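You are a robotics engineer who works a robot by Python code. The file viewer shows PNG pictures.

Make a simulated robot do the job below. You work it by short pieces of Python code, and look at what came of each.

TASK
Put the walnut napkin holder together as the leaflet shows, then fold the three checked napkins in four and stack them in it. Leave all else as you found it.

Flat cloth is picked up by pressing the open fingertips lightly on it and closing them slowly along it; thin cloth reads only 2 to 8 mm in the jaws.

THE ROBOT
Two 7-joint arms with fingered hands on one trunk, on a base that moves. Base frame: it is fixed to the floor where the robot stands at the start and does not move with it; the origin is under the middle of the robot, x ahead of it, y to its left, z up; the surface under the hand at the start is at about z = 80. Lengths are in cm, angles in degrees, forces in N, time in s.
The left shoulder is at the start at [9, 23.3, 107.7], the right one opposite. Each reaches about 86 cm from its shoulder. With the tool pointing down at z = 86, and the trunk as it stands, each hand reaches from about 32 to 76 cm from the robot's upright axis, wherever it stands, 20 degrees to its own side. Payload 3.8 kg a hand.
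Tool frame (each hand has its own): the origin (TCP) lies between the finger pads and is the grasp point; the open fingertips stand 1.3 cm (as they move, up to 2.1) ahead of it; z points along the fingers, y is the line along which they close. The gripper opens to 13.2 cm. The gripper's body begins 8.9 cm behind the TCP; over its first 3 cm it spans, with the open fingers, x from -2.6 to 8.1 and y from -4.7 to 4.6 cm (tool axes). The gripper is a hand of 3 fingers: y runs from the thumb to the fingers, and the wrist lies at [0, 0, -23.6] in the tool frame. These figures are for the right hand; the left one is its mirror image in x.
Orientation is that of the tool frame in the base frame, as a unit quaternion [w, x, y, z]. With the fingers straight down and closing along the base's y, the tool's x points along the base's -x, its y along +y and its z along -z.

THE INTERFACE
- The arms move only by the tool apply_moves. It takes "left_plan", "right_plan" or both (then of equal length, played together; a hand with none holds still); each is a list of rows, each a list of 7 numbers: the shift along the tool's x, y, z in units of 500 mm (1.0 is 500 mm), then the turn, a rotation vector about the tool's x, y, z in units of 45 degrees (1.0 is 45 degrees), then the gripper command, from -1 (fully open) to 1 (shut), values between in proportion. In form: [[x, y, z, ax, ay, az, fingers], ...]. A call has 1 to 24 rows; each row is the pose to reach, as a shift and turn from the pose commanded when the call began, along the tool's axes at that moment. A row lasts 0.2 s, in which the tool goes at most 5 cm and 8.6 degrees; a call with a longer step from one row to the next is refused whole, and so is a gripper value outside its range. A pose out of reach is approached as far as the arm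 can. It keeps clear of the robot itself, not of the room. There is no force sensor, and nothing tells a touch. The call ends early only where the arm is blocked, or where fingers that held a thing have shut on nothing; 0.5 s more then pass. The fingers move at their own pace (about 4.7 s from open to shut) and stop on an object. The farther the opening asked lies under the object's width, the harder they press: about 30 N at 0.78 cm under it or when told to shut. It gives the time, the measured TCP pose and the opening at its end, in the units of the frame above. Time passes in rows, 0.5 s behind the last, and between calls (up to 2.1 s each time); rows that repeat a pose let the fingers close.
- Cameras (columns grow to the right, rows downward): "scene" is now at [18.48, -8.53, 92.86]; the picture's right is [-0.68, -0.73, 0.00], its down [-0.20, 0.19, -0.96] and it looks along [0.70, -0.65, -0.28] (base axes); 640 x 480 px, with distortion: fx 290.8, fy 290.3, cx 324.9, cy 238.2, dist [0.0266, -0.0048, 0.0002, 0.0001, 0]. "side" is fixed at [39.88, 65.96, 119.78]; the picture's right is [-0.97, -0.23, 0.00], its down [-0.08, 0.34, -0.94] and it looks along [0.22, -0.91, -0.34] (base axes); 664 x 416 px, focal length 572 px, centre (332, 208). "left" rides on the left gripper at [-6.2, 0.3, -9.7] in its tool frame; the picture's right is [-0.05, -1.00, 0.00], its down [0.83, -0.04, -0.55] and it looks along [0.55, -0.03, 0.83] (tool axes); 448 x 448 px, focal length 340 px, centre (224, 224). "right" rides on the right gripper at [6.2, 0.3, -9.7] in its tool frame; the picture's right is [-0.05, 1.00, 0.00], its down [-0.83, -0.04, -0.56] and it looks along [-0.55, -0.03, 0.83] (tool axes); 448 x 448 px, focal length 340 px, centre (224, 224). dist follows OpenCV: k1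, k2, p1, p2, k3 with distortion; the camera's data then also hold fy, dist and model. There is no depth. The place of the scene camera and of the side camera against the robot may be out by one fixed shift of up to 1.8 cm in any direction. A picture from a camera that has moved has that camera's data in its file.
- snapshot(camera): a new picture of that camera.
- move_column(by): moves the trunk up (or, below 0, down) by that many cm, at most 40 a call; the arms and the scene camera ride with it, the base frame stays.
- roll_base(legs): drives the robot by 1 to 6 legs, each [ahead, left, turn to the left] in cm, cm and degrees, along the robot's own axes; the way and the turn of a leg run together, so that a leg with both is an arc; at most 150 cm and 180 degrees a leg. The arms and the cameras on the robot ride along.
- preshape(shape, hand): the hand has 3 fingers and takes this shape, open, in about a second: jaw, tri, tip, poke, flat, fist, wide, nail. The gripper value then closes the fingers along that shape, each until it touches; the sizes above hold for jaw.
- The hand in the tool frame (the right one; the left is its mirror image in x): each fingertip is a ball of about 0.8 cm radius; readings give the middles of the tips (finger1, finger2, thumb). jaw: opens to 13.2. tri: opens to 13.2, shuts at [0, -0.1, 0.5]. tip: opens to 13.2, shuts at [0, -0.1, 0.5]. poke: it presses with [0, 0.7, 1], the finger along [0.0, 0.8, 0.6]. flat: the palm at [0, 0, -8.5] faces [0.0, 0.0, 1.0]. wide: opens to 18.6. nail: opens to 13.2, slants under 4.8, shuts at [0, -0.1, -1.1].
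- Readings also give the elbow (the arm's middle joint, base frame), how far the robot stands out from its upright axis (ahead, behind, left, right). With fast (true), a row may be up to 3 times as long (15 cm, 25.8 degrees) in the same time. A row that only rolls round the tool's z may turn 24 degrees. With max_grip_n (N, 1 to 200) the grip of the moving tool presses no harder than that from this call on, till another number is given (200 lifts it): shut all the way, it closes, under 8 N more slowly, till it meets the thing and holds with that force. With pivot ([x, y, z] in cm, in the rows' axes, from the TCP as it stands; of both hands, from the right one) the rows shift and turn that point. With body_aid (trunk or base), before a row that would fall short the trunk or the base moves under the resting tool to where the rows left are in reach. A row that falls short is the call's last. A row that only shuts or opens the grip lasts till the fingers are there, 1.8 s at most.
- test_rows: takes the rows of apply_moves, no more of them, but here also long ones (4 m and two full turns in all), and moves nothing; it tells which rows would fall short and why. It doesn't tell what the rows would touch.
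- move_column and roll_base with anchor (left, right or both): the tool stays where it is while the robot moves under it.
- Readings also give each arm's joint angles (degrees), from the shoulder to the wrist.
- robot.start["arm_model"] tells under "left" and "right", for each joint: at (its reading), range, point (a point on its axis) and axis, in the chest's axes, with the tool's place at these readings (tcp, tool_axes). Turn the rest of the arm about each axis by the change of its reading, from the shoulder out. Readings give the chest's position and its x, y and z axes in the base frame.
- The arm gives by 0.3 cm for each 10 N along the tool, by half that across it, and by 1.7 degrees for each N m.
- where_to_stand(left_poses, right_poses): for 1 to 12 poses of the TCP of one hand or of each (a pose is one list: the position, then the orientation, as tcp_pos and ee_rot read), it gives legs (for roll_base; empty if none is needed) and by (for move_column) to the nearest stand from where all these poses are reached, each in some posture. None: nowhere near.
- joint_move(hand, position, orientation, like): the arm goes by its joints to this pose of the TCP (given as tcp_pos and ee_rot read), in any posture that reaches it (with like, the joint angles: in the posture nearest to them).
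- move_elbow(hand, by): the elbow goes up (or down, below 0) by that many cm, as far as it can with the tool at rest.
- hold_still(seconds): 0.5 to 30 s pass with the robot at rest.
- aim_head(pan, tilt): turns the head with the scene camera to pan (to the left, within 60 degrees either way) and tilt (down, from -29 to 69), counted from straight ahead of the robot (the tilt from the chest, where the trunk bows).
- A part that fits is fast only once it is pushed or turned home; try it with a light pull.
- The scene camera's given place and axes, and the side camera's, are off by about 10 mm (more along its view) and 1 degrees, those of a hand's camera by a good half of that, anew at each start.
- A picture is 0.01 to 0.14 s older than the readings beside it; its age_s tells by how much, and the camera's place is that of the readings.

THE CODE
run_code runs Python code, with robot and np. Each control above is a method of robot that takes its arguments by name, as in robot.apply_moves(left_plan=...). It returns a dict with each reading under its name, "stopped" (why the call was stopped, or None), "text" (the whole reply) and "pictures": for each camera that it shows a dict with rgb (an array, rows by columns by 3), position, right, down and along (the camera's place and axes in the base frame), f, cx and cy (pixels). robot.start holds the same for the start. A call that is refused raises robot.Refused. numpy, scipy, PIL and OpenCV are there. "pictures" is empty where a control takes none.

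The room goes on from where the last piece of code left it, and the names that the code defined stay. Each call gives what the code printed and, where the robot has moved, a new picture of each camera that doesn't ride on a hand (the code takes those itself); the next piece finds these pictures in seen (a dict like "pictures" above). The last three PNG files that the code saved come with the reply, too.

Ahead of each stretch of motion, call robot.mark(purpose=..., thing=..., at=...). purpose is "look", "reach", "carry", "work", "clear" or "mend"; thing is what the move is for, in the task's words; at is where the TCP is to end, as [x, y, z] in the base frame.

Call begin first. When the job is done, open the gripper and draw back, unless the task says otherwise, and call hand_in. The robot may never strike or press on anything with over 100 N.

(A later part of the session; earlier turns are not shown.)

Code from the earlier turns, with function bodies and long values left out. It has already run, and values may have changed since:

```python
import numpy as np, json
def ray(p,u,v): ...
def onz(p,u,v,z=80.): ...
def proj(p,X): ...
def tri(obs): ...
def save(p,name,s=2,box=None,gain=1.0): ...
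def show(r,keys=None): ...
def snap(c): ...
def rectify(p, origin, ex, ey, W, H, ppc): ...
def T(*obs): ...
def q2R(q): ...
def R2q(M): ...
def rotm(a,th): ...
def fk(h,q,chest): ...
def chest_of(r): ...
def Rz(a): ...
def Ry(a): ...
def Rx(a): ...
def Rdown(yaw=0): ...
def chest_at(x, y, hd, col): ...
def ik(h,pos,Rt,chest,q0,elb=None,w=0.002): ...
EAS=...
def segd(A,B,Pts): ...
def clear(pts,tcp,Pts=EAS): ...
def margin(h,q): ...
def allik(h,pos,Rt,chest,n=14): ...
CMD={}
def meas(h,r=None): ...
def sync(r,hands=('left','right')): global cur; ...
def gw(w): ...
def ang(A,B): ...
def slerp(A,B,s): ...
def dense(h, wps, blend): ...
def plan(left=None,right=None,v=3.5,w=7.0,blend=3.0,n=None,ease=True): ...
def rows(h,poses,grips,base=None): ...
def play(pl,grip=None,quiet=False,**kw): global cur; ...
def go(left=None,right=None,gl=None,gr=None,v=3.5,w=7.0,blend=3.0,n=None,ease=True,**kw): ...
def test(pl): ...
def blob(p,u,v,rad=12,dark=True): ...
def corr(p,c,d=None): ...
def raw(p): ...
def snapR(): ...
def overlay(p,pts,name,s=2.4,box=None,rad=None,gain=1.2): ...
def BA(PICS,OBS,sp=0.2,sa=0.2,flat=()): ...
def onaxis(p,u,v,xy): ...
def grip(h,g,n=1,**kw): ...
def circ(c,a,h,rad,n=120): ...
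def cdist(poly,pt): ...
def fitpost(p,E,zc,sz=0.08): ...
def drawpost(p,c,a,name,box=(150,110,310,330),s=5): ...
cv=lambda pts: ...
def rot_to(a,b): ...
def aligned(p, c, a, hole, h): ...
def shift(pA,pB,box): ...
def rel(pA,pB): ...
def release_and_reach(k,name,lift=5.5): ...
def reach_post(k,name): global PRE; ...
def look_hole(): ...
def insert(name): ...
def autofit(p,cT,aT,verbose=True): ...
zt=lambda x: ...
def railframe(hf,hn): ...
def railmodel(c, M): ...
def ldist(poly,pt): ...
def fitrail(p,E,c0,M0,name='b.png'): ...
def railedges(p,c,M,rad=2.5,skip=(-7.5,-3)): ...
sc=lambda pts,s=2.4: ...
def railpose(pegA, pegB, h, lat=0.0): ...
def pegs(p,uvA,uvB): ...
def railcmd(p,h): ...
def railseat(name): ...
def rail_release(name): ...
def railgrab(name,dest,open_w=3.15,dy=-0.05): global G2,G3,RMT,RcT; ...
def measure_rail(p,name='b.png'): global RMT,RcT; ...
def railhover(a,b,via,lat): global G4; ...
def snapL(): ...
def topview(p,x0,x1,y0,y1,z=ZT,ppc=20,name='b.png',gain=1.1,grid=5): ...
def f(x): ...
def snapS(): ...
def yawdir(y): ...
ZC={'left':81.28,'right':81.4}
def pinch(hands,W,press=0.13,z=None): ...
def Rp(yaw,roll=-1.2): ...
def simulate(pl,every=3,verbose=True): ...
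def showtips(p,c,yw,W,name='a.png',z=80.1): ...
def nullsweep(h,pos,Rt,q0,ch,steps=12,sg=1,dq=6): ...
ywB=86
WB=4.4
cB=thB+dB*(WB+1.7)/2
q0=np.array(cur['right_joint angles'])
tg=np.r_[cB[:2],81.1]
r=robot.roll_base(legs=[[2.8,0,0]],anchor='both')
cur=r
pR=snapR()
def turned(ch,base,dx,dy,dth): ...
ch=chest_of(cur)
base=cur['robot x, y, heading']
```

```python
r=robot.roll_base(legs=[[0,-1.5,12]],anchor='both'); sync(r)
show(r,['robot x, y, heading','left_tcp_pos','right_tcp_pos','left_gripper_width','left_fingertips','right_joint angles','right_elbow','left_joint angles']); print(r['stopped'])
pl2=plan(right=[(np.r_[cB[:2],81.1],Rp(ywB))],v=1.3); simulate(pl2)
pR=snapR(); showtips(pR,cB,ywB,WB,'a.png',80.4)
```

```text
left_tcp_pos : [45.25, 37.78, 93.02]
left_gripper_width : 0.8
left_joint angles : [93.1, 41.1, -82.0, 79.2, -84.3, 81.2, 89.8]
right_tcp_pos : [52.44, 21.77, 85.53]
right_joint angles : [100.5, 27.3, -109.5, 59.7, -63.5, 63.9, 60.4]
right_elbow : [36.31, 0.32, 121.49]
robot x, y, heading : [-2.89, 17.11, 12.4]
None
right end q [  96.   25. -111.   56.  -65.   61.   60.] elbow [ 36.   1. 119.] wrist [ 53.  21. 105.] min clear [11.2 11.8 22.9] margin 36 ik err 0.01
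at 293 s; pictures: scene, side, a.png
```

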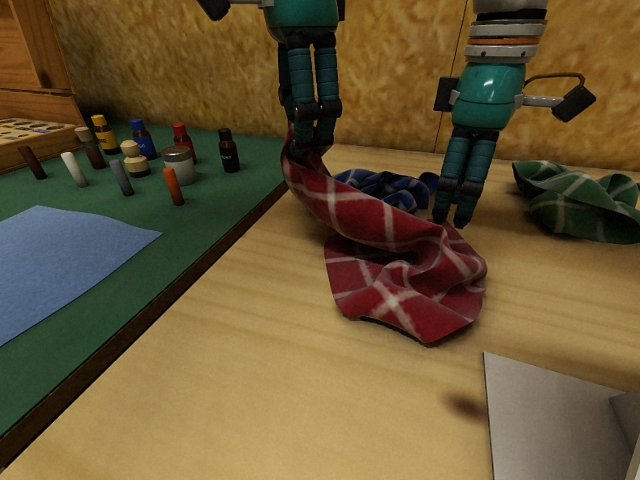

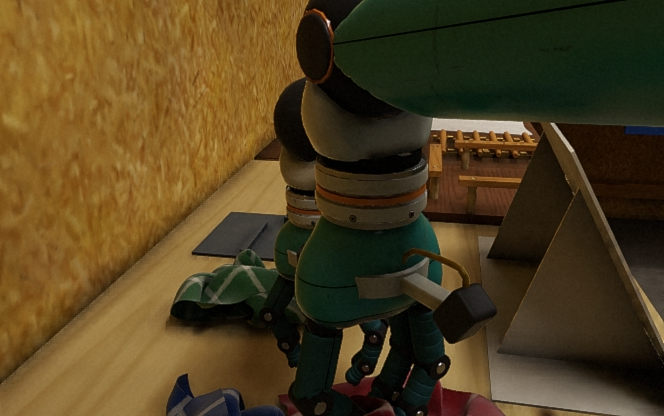

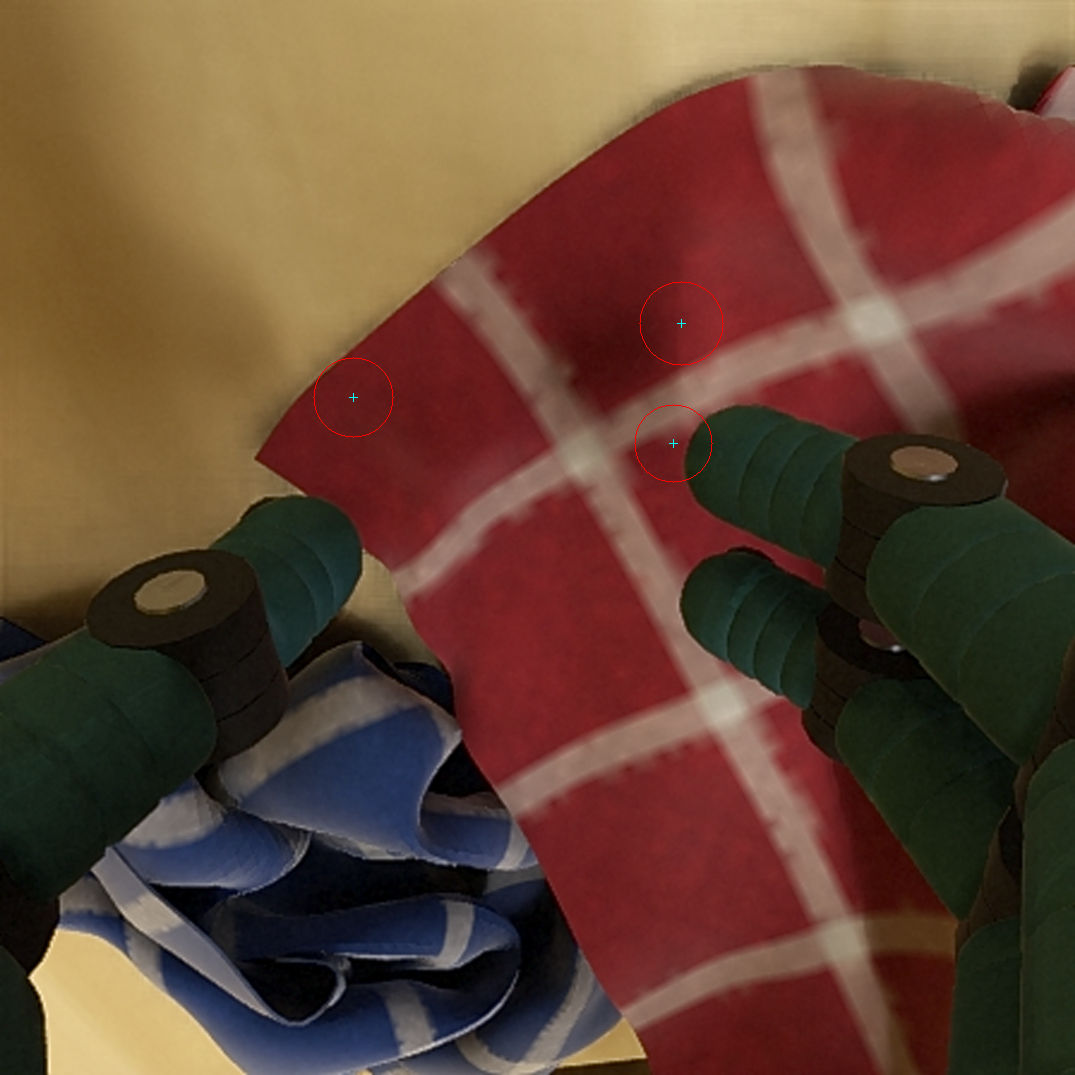

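```python
cB=np.array([52.45,22.0,0]); zz=81.15
robot.mark(purpose='reach',thing='second corner of the red checked napkin',at=[52.45,22.0,zz])
pl=plan(right=[(np.r_[cB[:2],83.5],Rp(ywB)),(np.r_[cB[:2],zz],Rp(ywB))],v=1.3,blend=1.0)
r=play(pl,max_grip_n=200); print(r['right_fingertips'])
pR=snapR(); save(pR,'R.png',2,None,1.3)
```

```text
t=294.6 right at [52.55 22.05 81.5 ] err [0.1  0.05 0.35] ang 0.36 w 4.42 q [96.3, 23.9, -110.2, 55.1, -64.9, 61.2, 59.9] elb [36.1, 1.4, 118.6]
[[1.2, 3.0, 0.48], [-1.22, 3.13, 0.51], [0.02, -2.97, 0.37]]
at 295 s; pictures: scene, side, R.png
```

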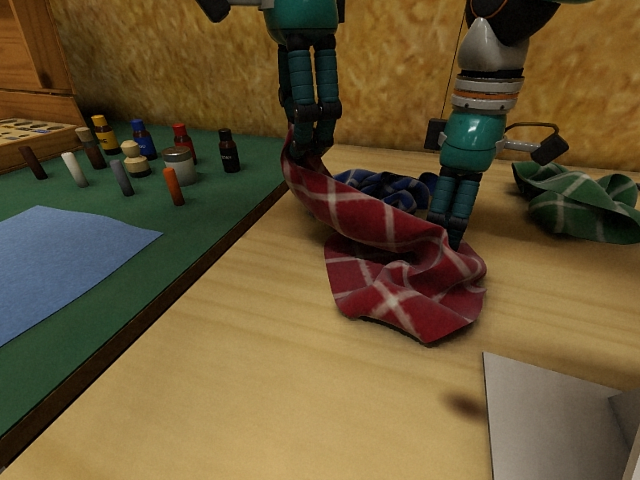

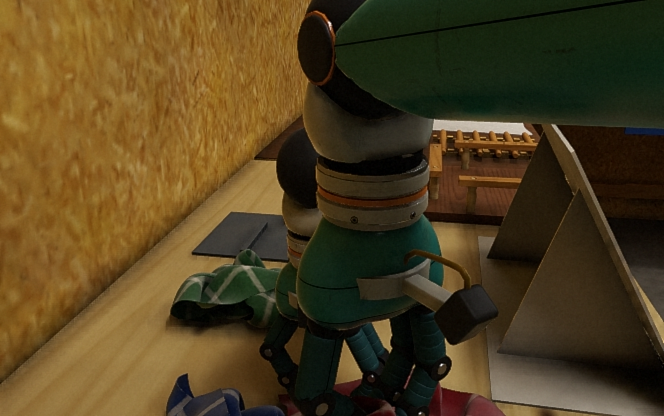

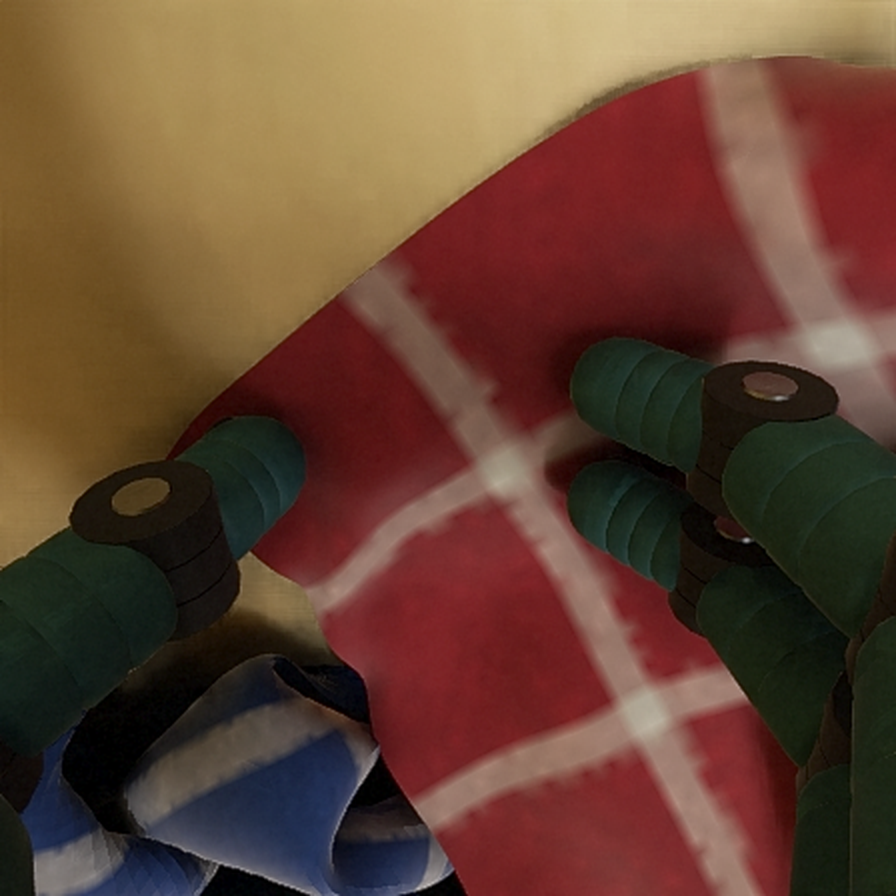

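```python
ZC['right']=81.52
p0=np.r_[cB[:2],81.27]; R0=Rp(ywB)
ws=[4.0,3.6,3.2,2.8,2.4,2.0,1.6,1.1,0.6,0,0,0]
r=play({'right':[(p0,R0)]*len(ws)},{'right':[gw(w) for w in ws]}); print(r['right_fingertips'])
robot.mark(purpose='work',thing='red checked napkin: lift by two corners',at=[51,20,88])
r=go(right=[(p0+[0,0,3],R0),(np.array([51,20,88.]),Rp(78))],v=2.0); print(r['right_fingertips'])
pR=snapR(); save(pR,'R.png',2,None,1.3); pS=snapS(); save(pS,'S.png',2,None,1.3)
```

```text
t=301.2 right at [52.44 22.02 81.39] err [-0.01  0.02  0.12] ang 0.18 w 0.28 q [96.2, 23.9, -110.2, 55.2, -64.8, 61.3, 60.2] elb [36.1, 1.41, 118.5]
[[1.15, 0.27, 0.27], [-1.22, 0.58, 0.22], [-0.03, -0.02, -0.09]]
t=302.8 right at [51.03 20.05 87.97] err [ 0.03  0.05 -0.03] ang 0.24 w 0.15 q [104.4, 33.3, -110.7, 70.4, -64.1, 62.0, 73.1] elb [36.39, -2.41, 124.61]
[[1.23, 0.06, 0.06], [-1.21, 0.58, 0.48], [0.03, 0.08, -0.23]]
at 304 s; pictures: scene, side, R.png, S.png
```

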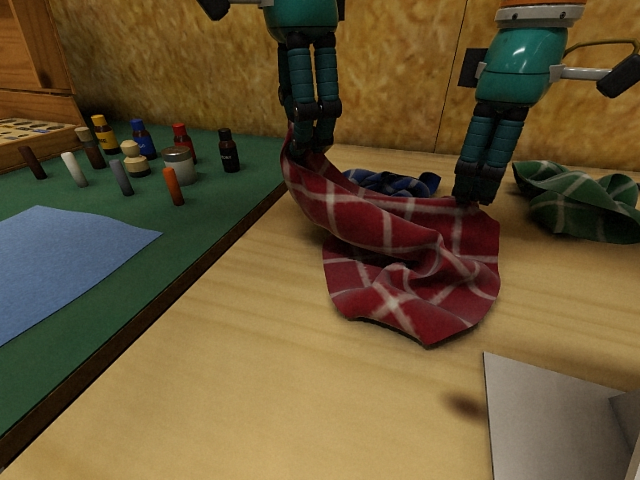

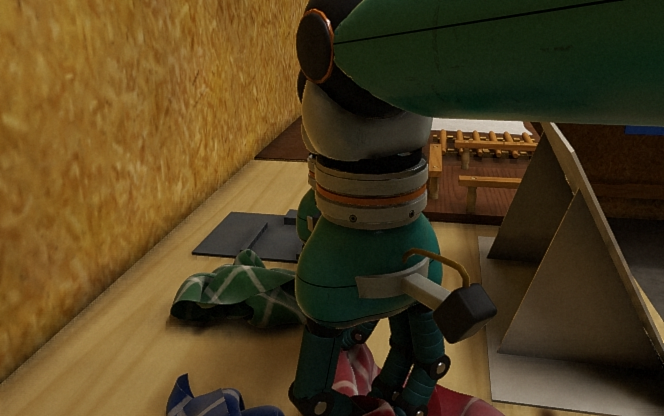

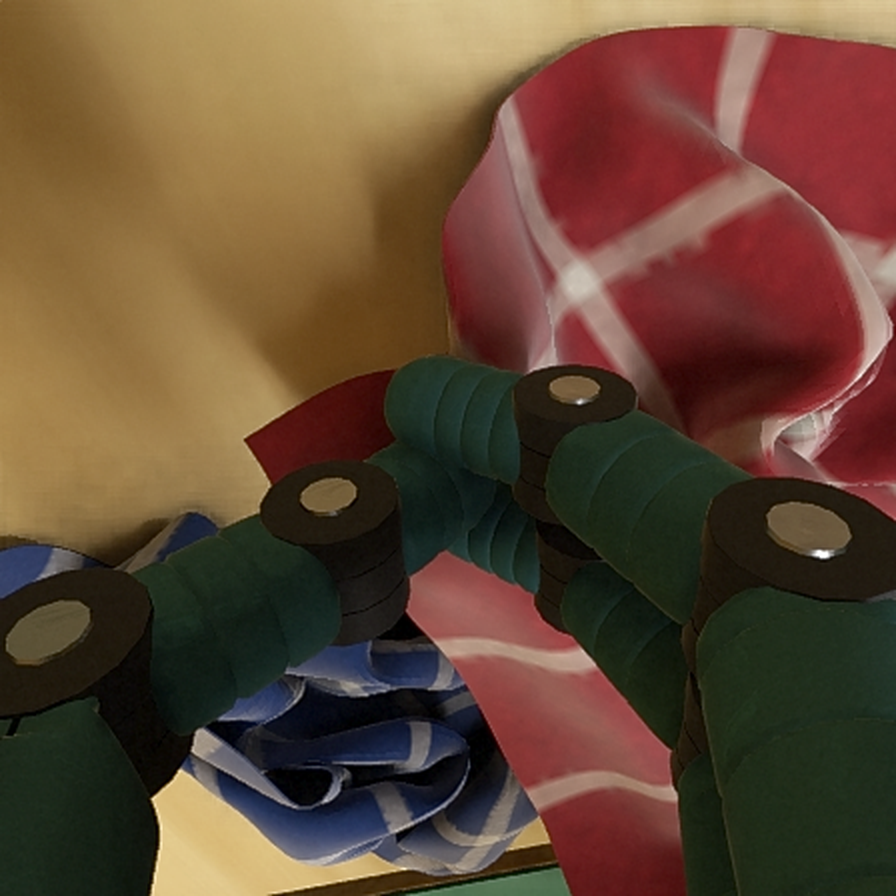

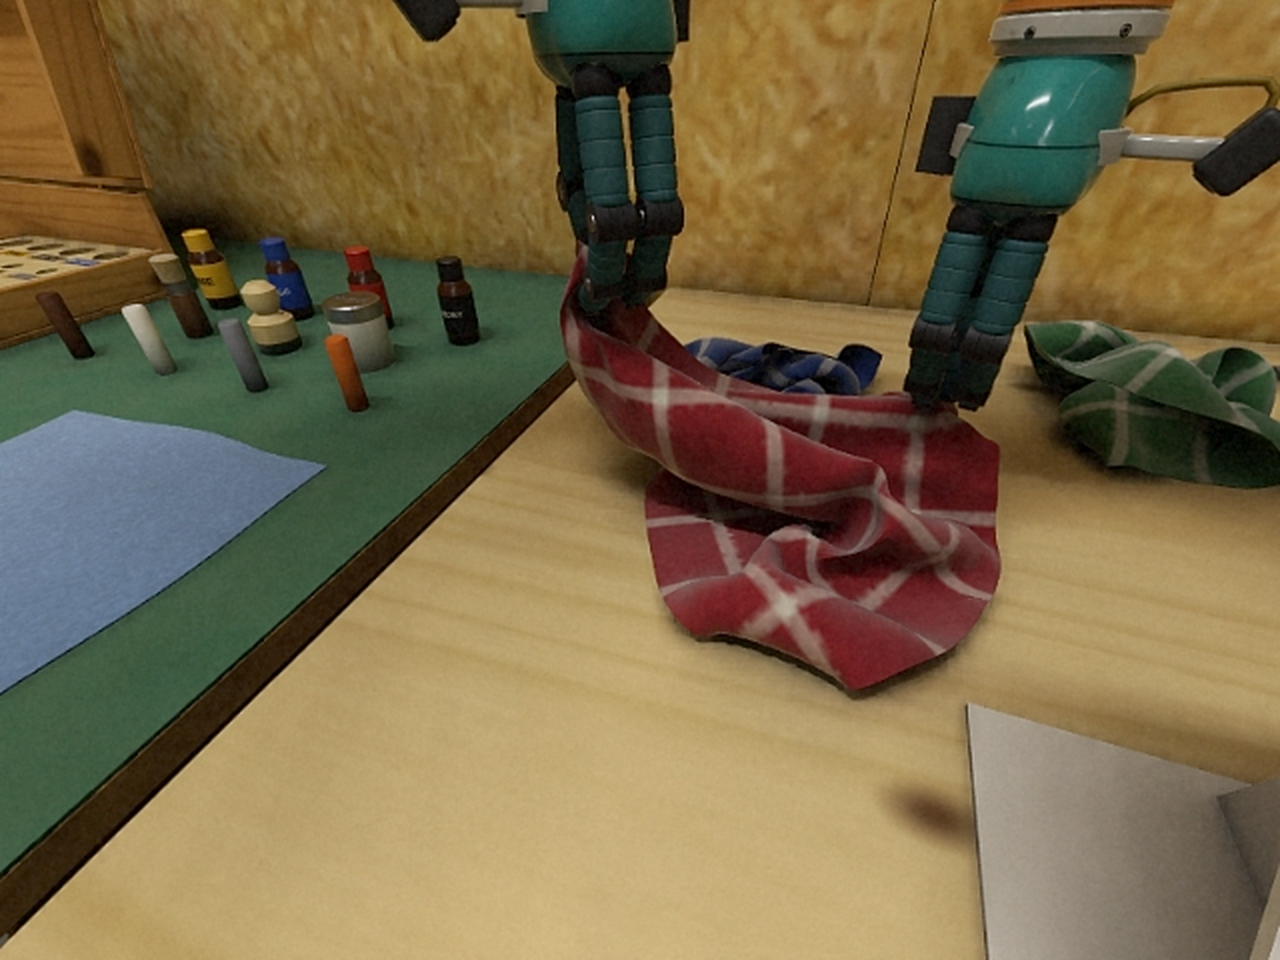

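```python
PH=20; U=np.array([np.cos(np.radians(PH)),np.sin(np.radians(PH)),0]); V=np.array([-U[1],U[0],0]); Fc=np.array([49,30.5,0])
def F(u,v,z): return Fc+u*U+v*V+np.array([0,0,z])
robot.mark(purpose='work',thing='red checked napkin: lift by two corners so it hangs open',at=[float(x) for x in F(-2,11,112)])
pl=plan(left=[(F(-2,10.5,100),Rp(143)),(F(-2,11.2,112),Rp(150))],right=[(F(-2,-10.3,99),Rp(74)),(F(-2,-10.8,112),Rp(70))],v=2.3)
simulate(pl)
r=play(pl); print(r['left_fingertips'],r['right_fingertips'])
pS=snapS(); save(pS,'S.png',2,None,1.3); pD=snap('side'); save(pD,'D.png',2,None,1.3); pR=snapR(); save(pR,'R.png',2,None,1.3)
```

```text
left end q [108.  50. -76.  79. -72.  98. 101.] elbow [ 20.  58. 130.] wrist [ 44.  41. 136.] min clear [42.2 28.8 26.8] margin 17 ik err 0.01
right end q [ 124.   41. -105.   66.  -53.   86.   76.] elbow [ 33.  -4. 136.] wrist [ 51.  20. 136.] min clear [16.9 17.1 20.3] margin 29 ik err 0.01
t=306.7 left at [ 43.28  40.37 112.06] err [-0.01  0.03  0.06] ang 0.26 w 0.78 q [108.1, 49.9, -74.8, 79.0, -72.3, 98.4, 101.3] elb [19.62, 58.0, 130.3]
t=306.7 right at [ 50.83  19.74 112.  ] err [0.02 0.07 0.  ] ang 0.34 w 0.0 q [124.3, 40.7, -104.6, 66.1, -52.4, 85.7, 75.6] elb [32.7, -3.92, 136.2]
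[[-1.19, 0.71, 0.24], [1.25, 0.58, 0.25], [-0.01, -0.42, 0.04]] [[1.13, 0.05, 0.17], [-1.21, 0.58, 0.48], [0.03, 0.13, -0.16]]
at 309 s; pictures: scene, side, S.png, D.png, R.png
```

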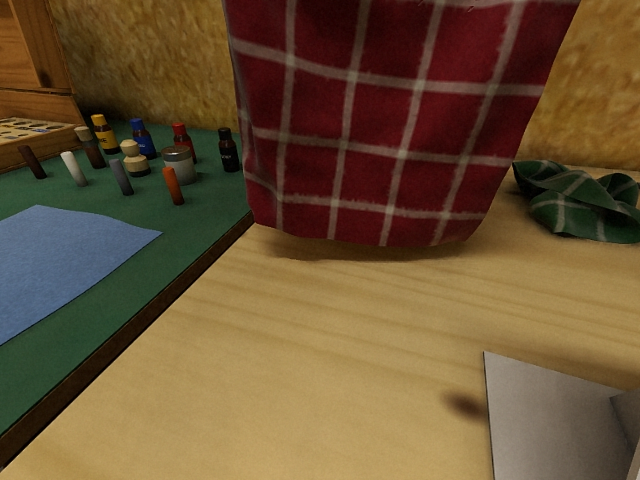

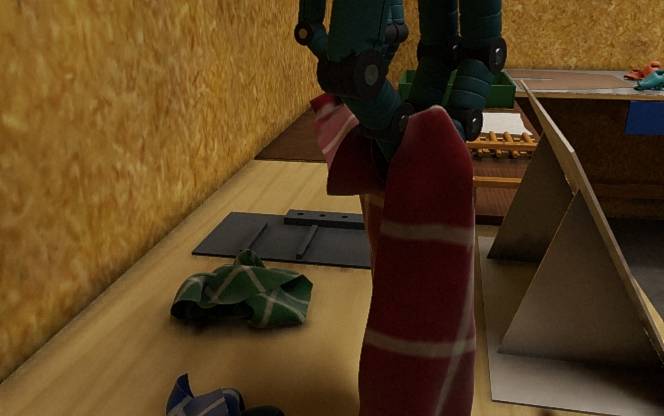

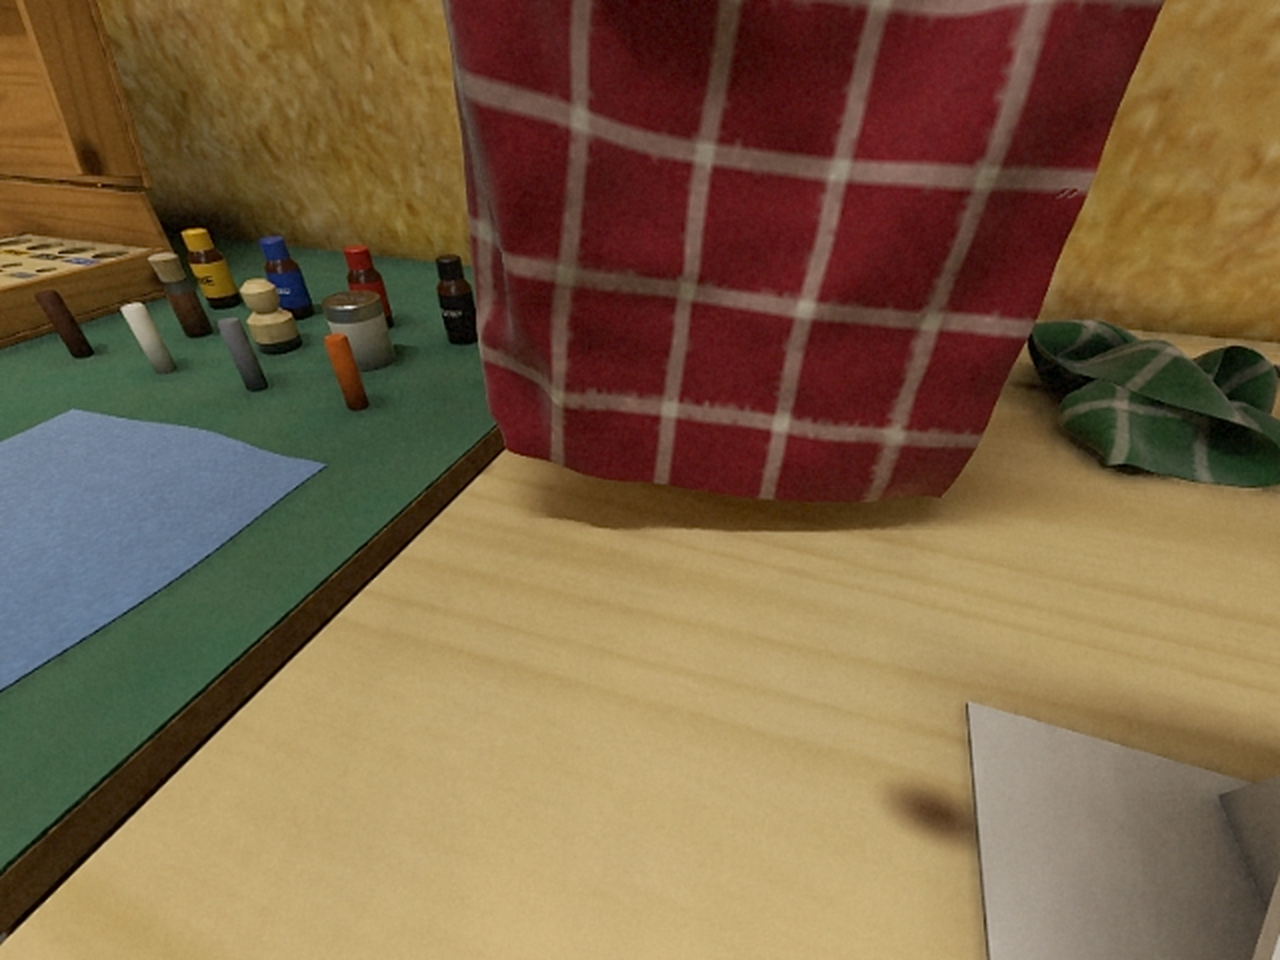

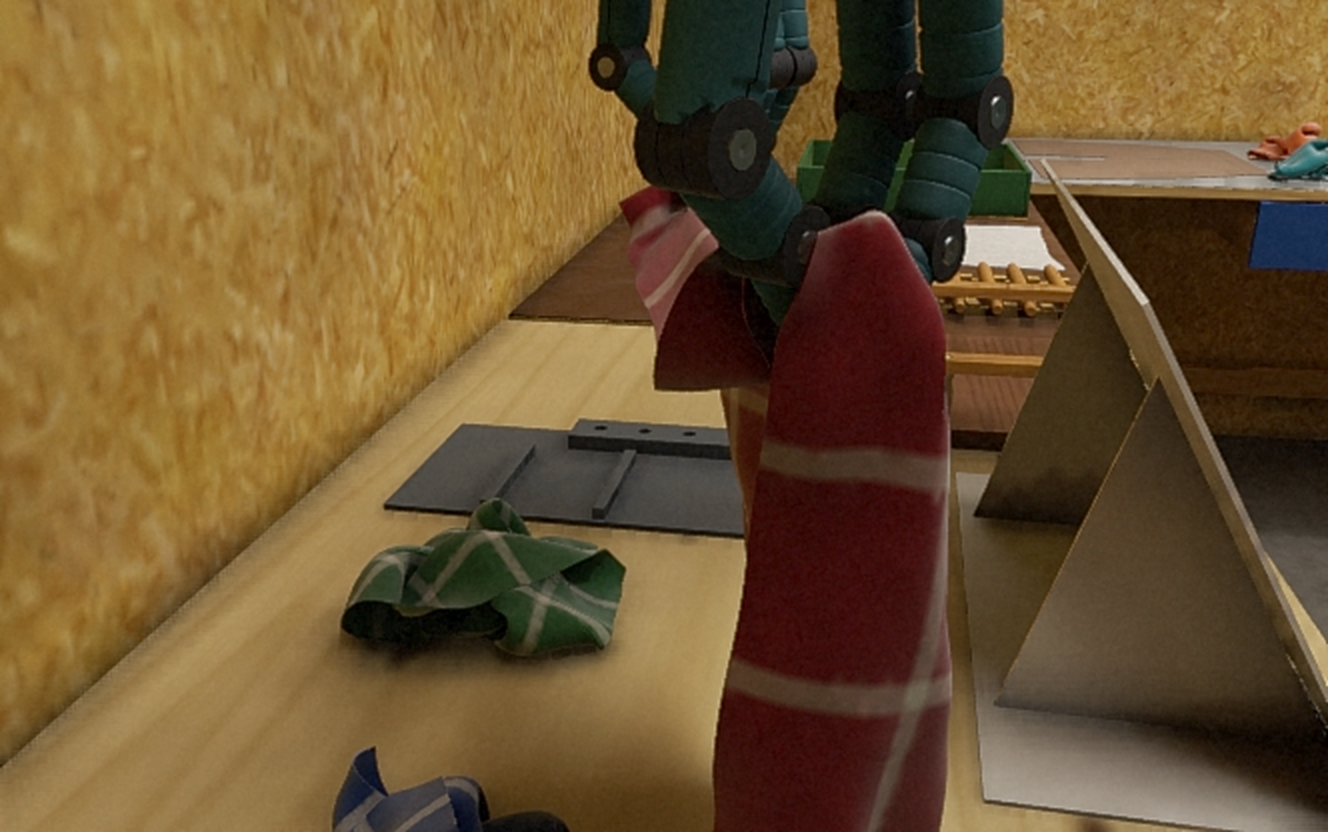

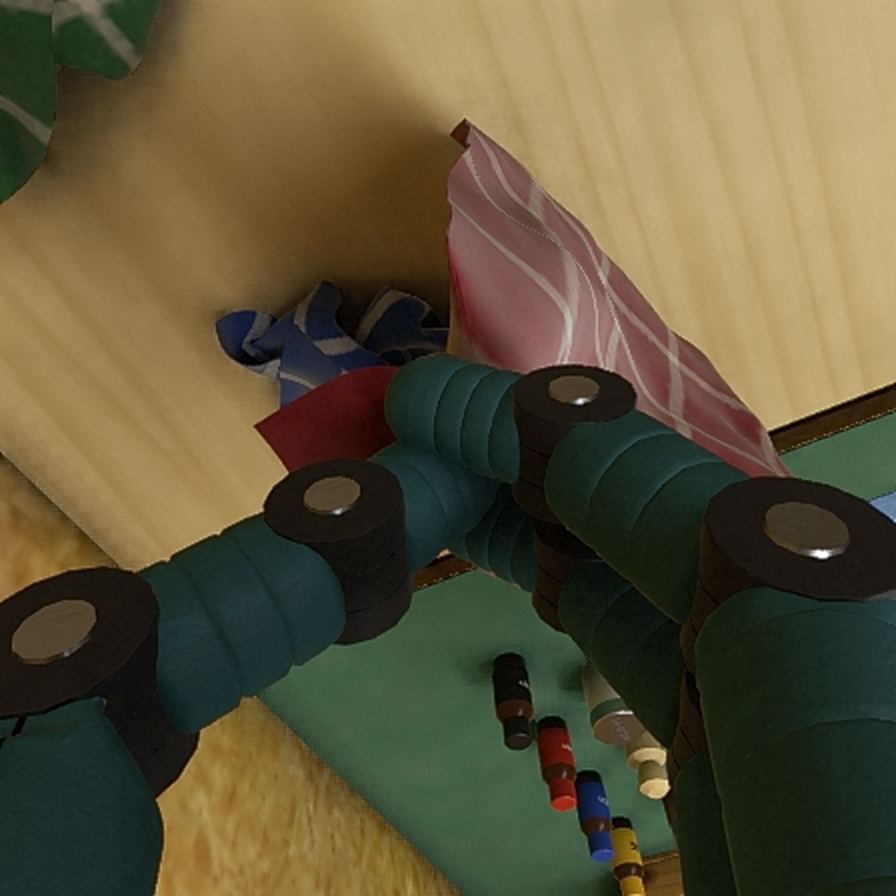

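```python
pL=snapL(); save(pL,'L.png',2,None,1.3)
def toF(p): d=np.array(p)-Fc; return np.array([d@U,d@V,d[2]]).round(1)
def onplane(p,u,v,uu):
    o,d=ray(p,u,v); t=(uu-(o-Fc)@U)/(d@U); return o+t*d
print('cam',toF(pS['position']))
b=T((pR,466,120,2),(pS,943,497,2)); print(b,toF(b[0]))
for uv in [(943,497),(872,500),(768,498),(662,483),(557,462),(508,449),(897,436),(783,426),(672,409),(558,400),(930,322),(810,308),(688,292),(566,274),(985,178),(840,168),(705,155),(580,120)]:
    print(uv,toF(onplane(pS,uv[0]/2,uv[1]/2,-3)),toF(onplane(pS,uv[0]/2,uv[1]/2,-5)))
```

```text
cam [-31.8   4.4 102.9]
(array([48.85, 18.82, 82.15]), [0.34, 0.34]) [ -4.1 -10.9  82.1]
(943, 497) [ -3.  -12.   81.1] [ -5.  -10.8  82.6]
(872, 500) [-3.  -7.8 80.7] [-5.  -7.  82.2]
(768, 498) [-3.  -1.5 80.6] [-5.  -1.1 82.1]
(662, 483) [-3.   5.1 81.5] [-5.   5.  82.9]
(557, 462) [-3.  11.5 82.8] [-5.  11.  84.2]
(508, 449) [-3.  14.4 83.6] [-5.  13.7 85. ]
(897, 436) [-3.  -8.2 85.3] [-5.  -7.3 86.5]
(783, 426) [-3.  -1.7 85.8] [-5.  -1.3 87. ]
(672, 409) [-3.   4.6 86.7] [-5.   4.6 87.8]
(558, 400) [-3.  11.  87.1] [-5.  10.6 88.2]
(930, 322) [-3.  -8.1 92. ] [-5.  -7.3 92.8]
(810, 308) [-3.  -2.1 92.6] [-5.  -1.7 93.3]
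(688, 292) [-3.   4.  93.3] [-5.  4. 94.]
(566, 274) [-3.  10.  94.1] [-5.   9.6 94.7]
(985, 178) [-3.  -8.6 98.4] [-5.  -7.7 98.7]
(840, 168) [-3.  -2.4 98.8] [-5.  -1.9 99.1]
(705, 155) [-3.   3.5 99.3] [-5.   3.5 99.5]
(580, 120) [ -3.    8.8 100.5] [ -5.    8.5 100.7]
at 309 s; pictures: L.png
```

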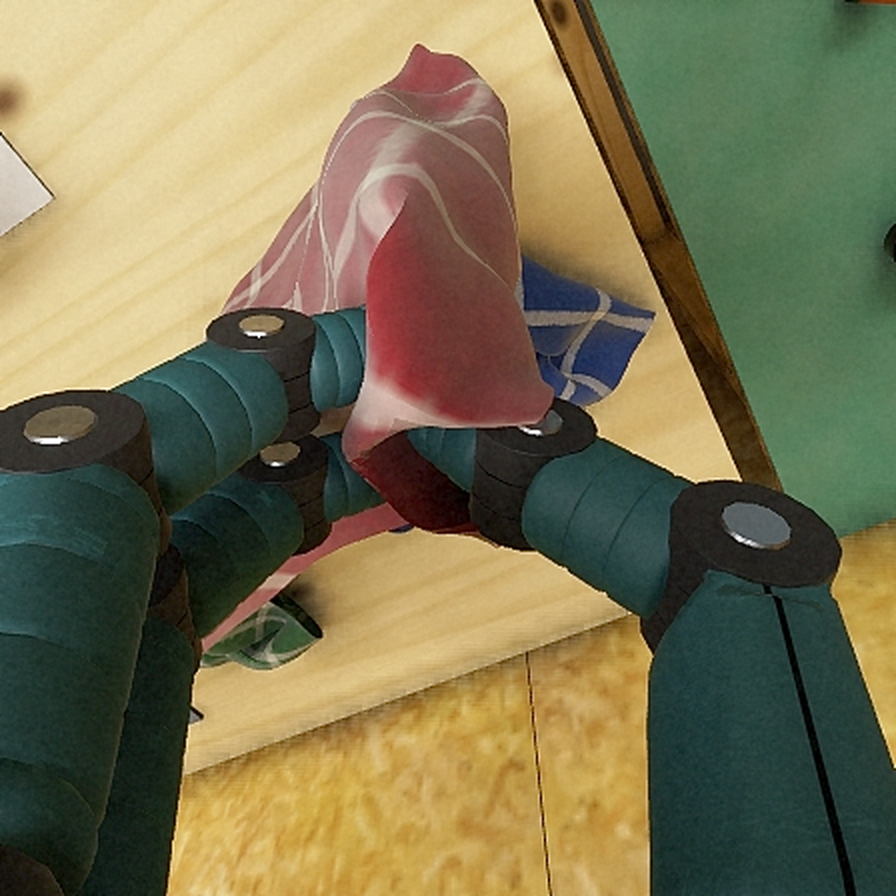

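```python
robot.mark(purpose='work',thing='red checked napkin: lay the lower half down for the first fold',at=[float(x) for x in F(-9,10.4,97)])
RL=Rp(152); RR=Rp(68)
wp=[(3.5,111.0),(2.5,108.5),(-3,103.5),(-9,98.5)]
pl=plan(left=[(F(u,10.4,z-1.6),RL) for u,z in wp],right=[(F(u,-12.2,z),RR) for u,z in wp],v=1.8,blend=1.5)
simulate(pl)
r=play(pl); print(r['left_fingertips'],r['right_fingertips'])
pS=snapS(); save(pS,'S.png',2,None,1.3); pL=snapL(); save(pL,'L.png',2,None,1.3); pR=snapR(); save(pR,'R.png',2,None,1.3)
```

```text
left end q [ 96.  52. -80. 103. -82.  82. 120.] elbow [ 19.  61. 124.] wrist [ 37.  38. 121.] min clear [42.8 26.4 22.6] margin 17 ik err 0.01
right end q [ 119.   49. -112.   96.  -62.   64.   92.] elbow [ 34.  -9. 134.] wrist [ 45.  16. 122.] min clear [22.1 20.4 14. ] margin 25 ik err 0.01
t=312.7 left at [36.97 37.23 96.87] err [-0.02  0.04 -0.03] ang 0.31 w 0.78 q [96.0, 52.7, -81.0, 103.8, -82.4, 81.4, 119.8] elb [18.91, 61.08, 124.19]
t=312.7 right at [44.71 16.02 98.53] err [-0.01  0.06  0.03] ang 0.25 w 0.0 q [119.2, 48.8, -112.0, 95.8, -61.7, 64.1, 91.8] elb [33.6, -9.01, 133.99]
[[-1.19, 0.71, 0.24], [1.25, 0.58, 0.25], [-0.01, -0.42, 0.04]] [[1.13, 0.05, 0.17], [-1.21, 0.58, 0.48], [0.03, 0.13, -0.16]]
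at 314 s; pictures: scene, side, S.png, L.png, R.png
```

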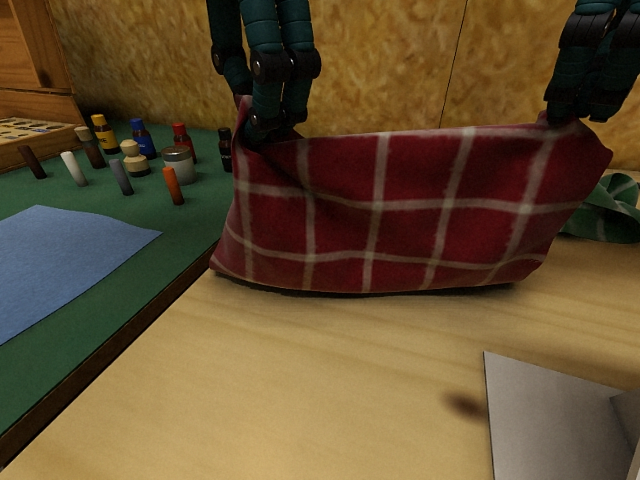

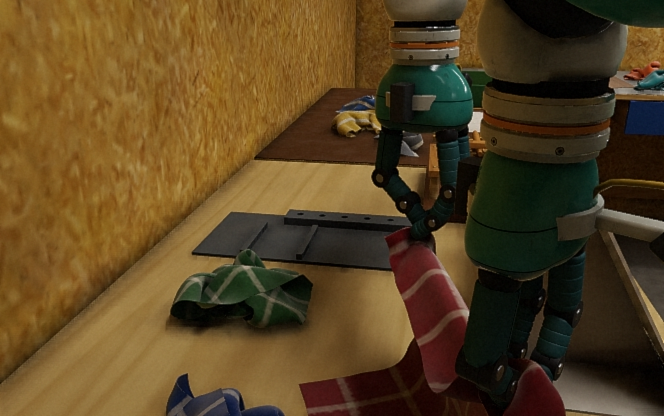

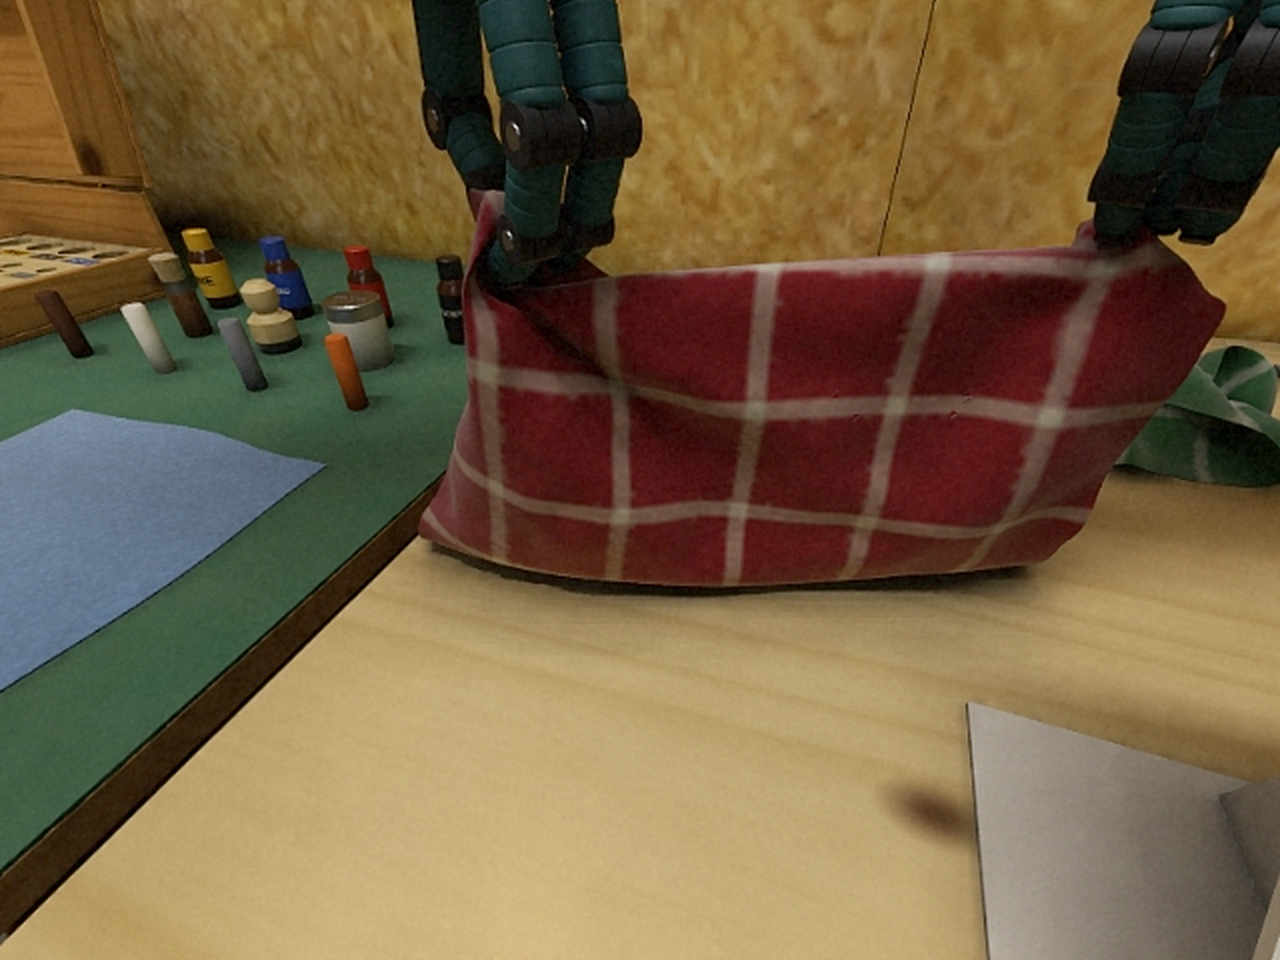

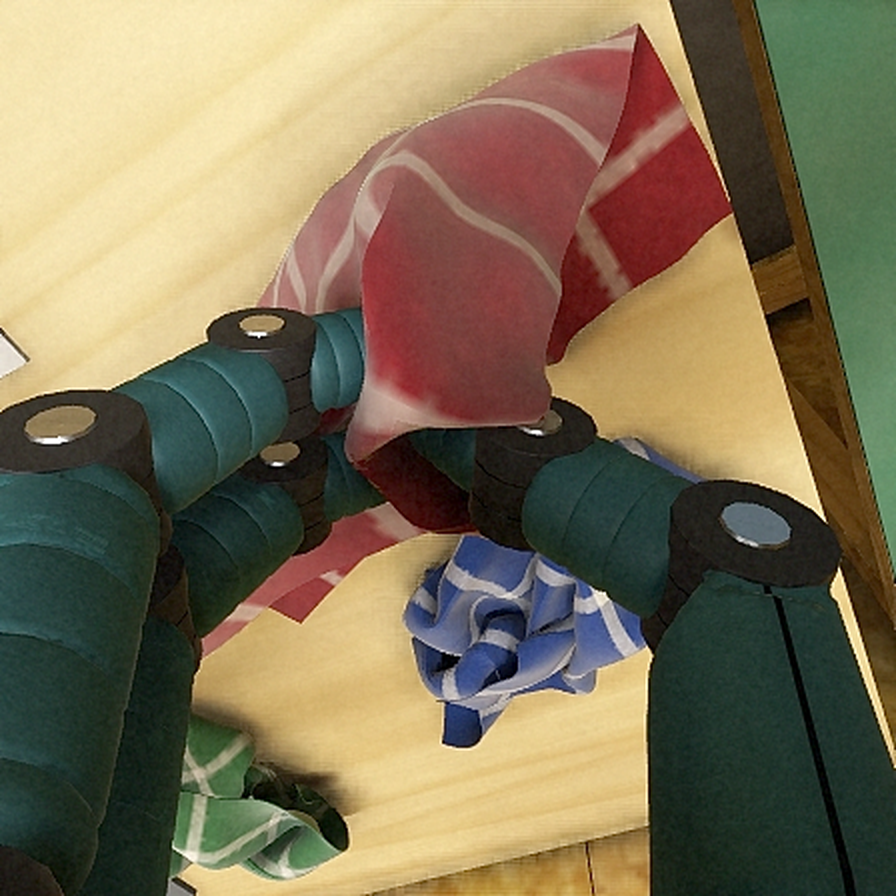

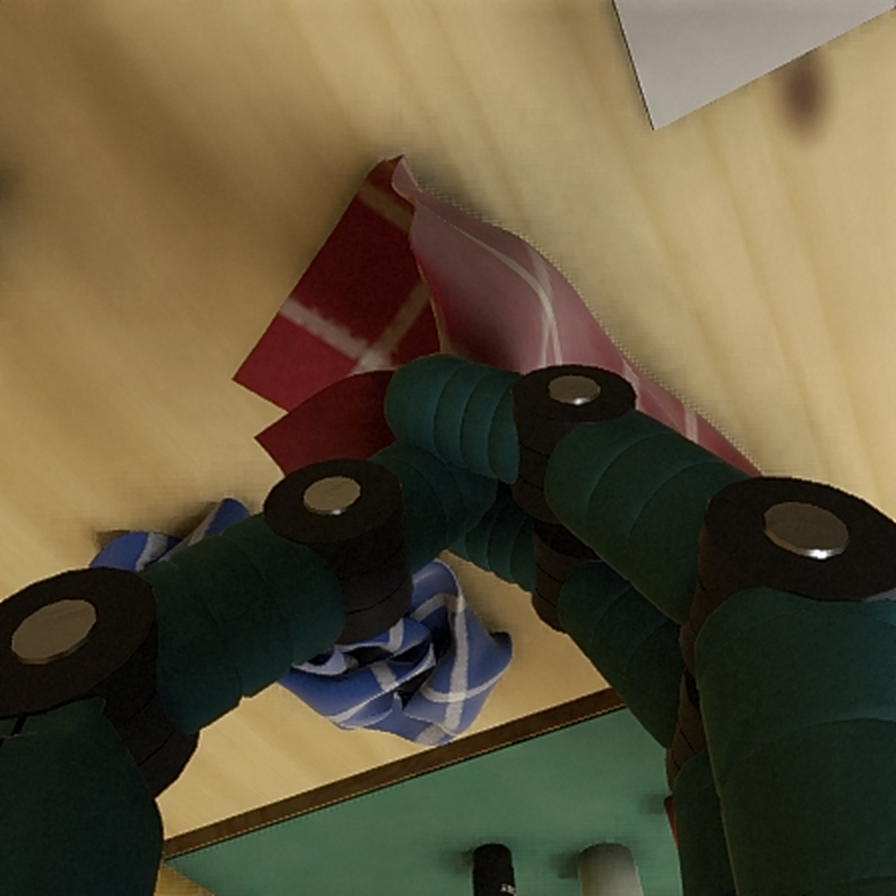

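```python
Cc=onz(pR,233/2,378/2,80.35); Dc=onz(pL,732/2,213/2,80.25); Cl=onz(pL,300/2,622/2,80.25)
print(Cc,Dc,Cl,toF(Cc),toF(Dc),np.linalg.norm(Cc-Dc))
print('left side edge',[toF(onz(pL,u/2,v/2,80.25)) for u,v in [(688,115),(640,30),(622,290),(555,362)]])
print('right side edge',[toF(onz(pR,u/2,v/2,80.35)) for u,v in [(287,305),(367,185),(370,358)]])
print('fold',[toF(onz(pS,u/2,v/2,80.9)) for u,v in [(425,540),(500,562),(615,578),(733,584),(850,578),(975,566),(1040,562)]])
```

```text
[56.27 19.2  80.35] [42.33 46.96 80.25] [55.41 19.32 80.25] [  3.  -13.1  80.4] [-0.6 17.8 80.2] 31.062539640652382
left side edge [array([-4.8, 18.5, 80.2]), array([-8.1, 18.8, 80.2]), array([-1.1, 12.8, 80.2]), array([-0.5,  8.7, 80.2])]
right side edge [array([ -1.5, -13.6,  80.4]), array([ -7.5, -14.4,  80.4]), array([-2.1, -9.5, 80.4])]
fold [array([-8.3, 18.1, 80.9]), array([-9.8, 13.5, 80.9]), array([-10.6,   7.2,  80.9]), array([-10.7,   1.2,  80.9]), array([-10. ,  -4.9,  80.9]), array([ -8.7, -11.7,  80.9]), array([ -8.2, -15.2,  80.9])]
at 314 s; pictures: none, as the robot has not moved
```

```python
def setF(c,ph):
    global PH,U,V,Fc
    PH=ph; U=np.array([np.cos(np.radians(PH)),np.sin(np.radians(PH)),0]); V=np.array([-U[1],U[0],0]); Fc=np.array([c[0],c[1],0.])
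setF((49.15,33.1),26.3)
robot.mark(purpose='work',thing='red checked napkin: first fold',at=[float(x) for x in F(-5,10.4,83)])
RL=Rp(160); RR=Rp(71)
wp=[(-13,93.2),(-10.5,90.3),(-6.8,86.5),(-5.0,83.2)]
pl=plan(left=[(F(u,10.2,z-0.3),RL) for u,z in wp],right=[(F(u+0.2,-12.5,z),RR) for u,z in wp],v=1.8,blend=1.5)
simulate(pl)
r=play(pl); print(r['left_fingertips'],r['right_fingertips'])
pS=snapS(); save(pS,'S.png',2,None,1.3); pL=snapL(); save(pL,'L.png',2,None,1.3); pR=snapR(); save(pR,'R.png',2,None,1.3)
```

```text
left end q [ 84.  46. -88.  90. -93.  70. 120.] elbow [ 20.  60. 117.] wrist [ 40.  40. 107.] min clear [43.4 23.4 21.5] margin 32 ik err 0.01
right end q [ 101.   31. -113.   70.  -66.   57.   81.] elbow [ 37.  -2. 122.] wrist [ 51.  20. 107.] min clear [14.2 14.  12.9] margin 33 ik err 0.01
t=316.5 left at [40.23 40.   82.87] err [ 0.08 -0.03 -0.03] ang 0.28 w 0.78 q [83.3, 45.8, -86.9, 90.3, -93.2, 70.5, 119.3] elb [19.91, 60.09, 116.2]
t=316.5 right at [50.38 19.81 83.12] err [-0.01  0.04 -0.08] ang 0.14 w 0.0 q [100.3, 31.5, -112.2, 69.9, -66.5, 57.5, 81.3] elb [36.72, -2.0, 121.83]
[[-1.21, 0.71, 0.24], [1.25, 0.58, 0.25], [-0.01, -0.42, 0.04]] [[1.13, 0.05, 0.17], [-1.21, 0.58, 0.48], [0.03, 0.13, -0.16]]
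at 317 s; pictures: scene, side, S.png, L.png, R.png
```

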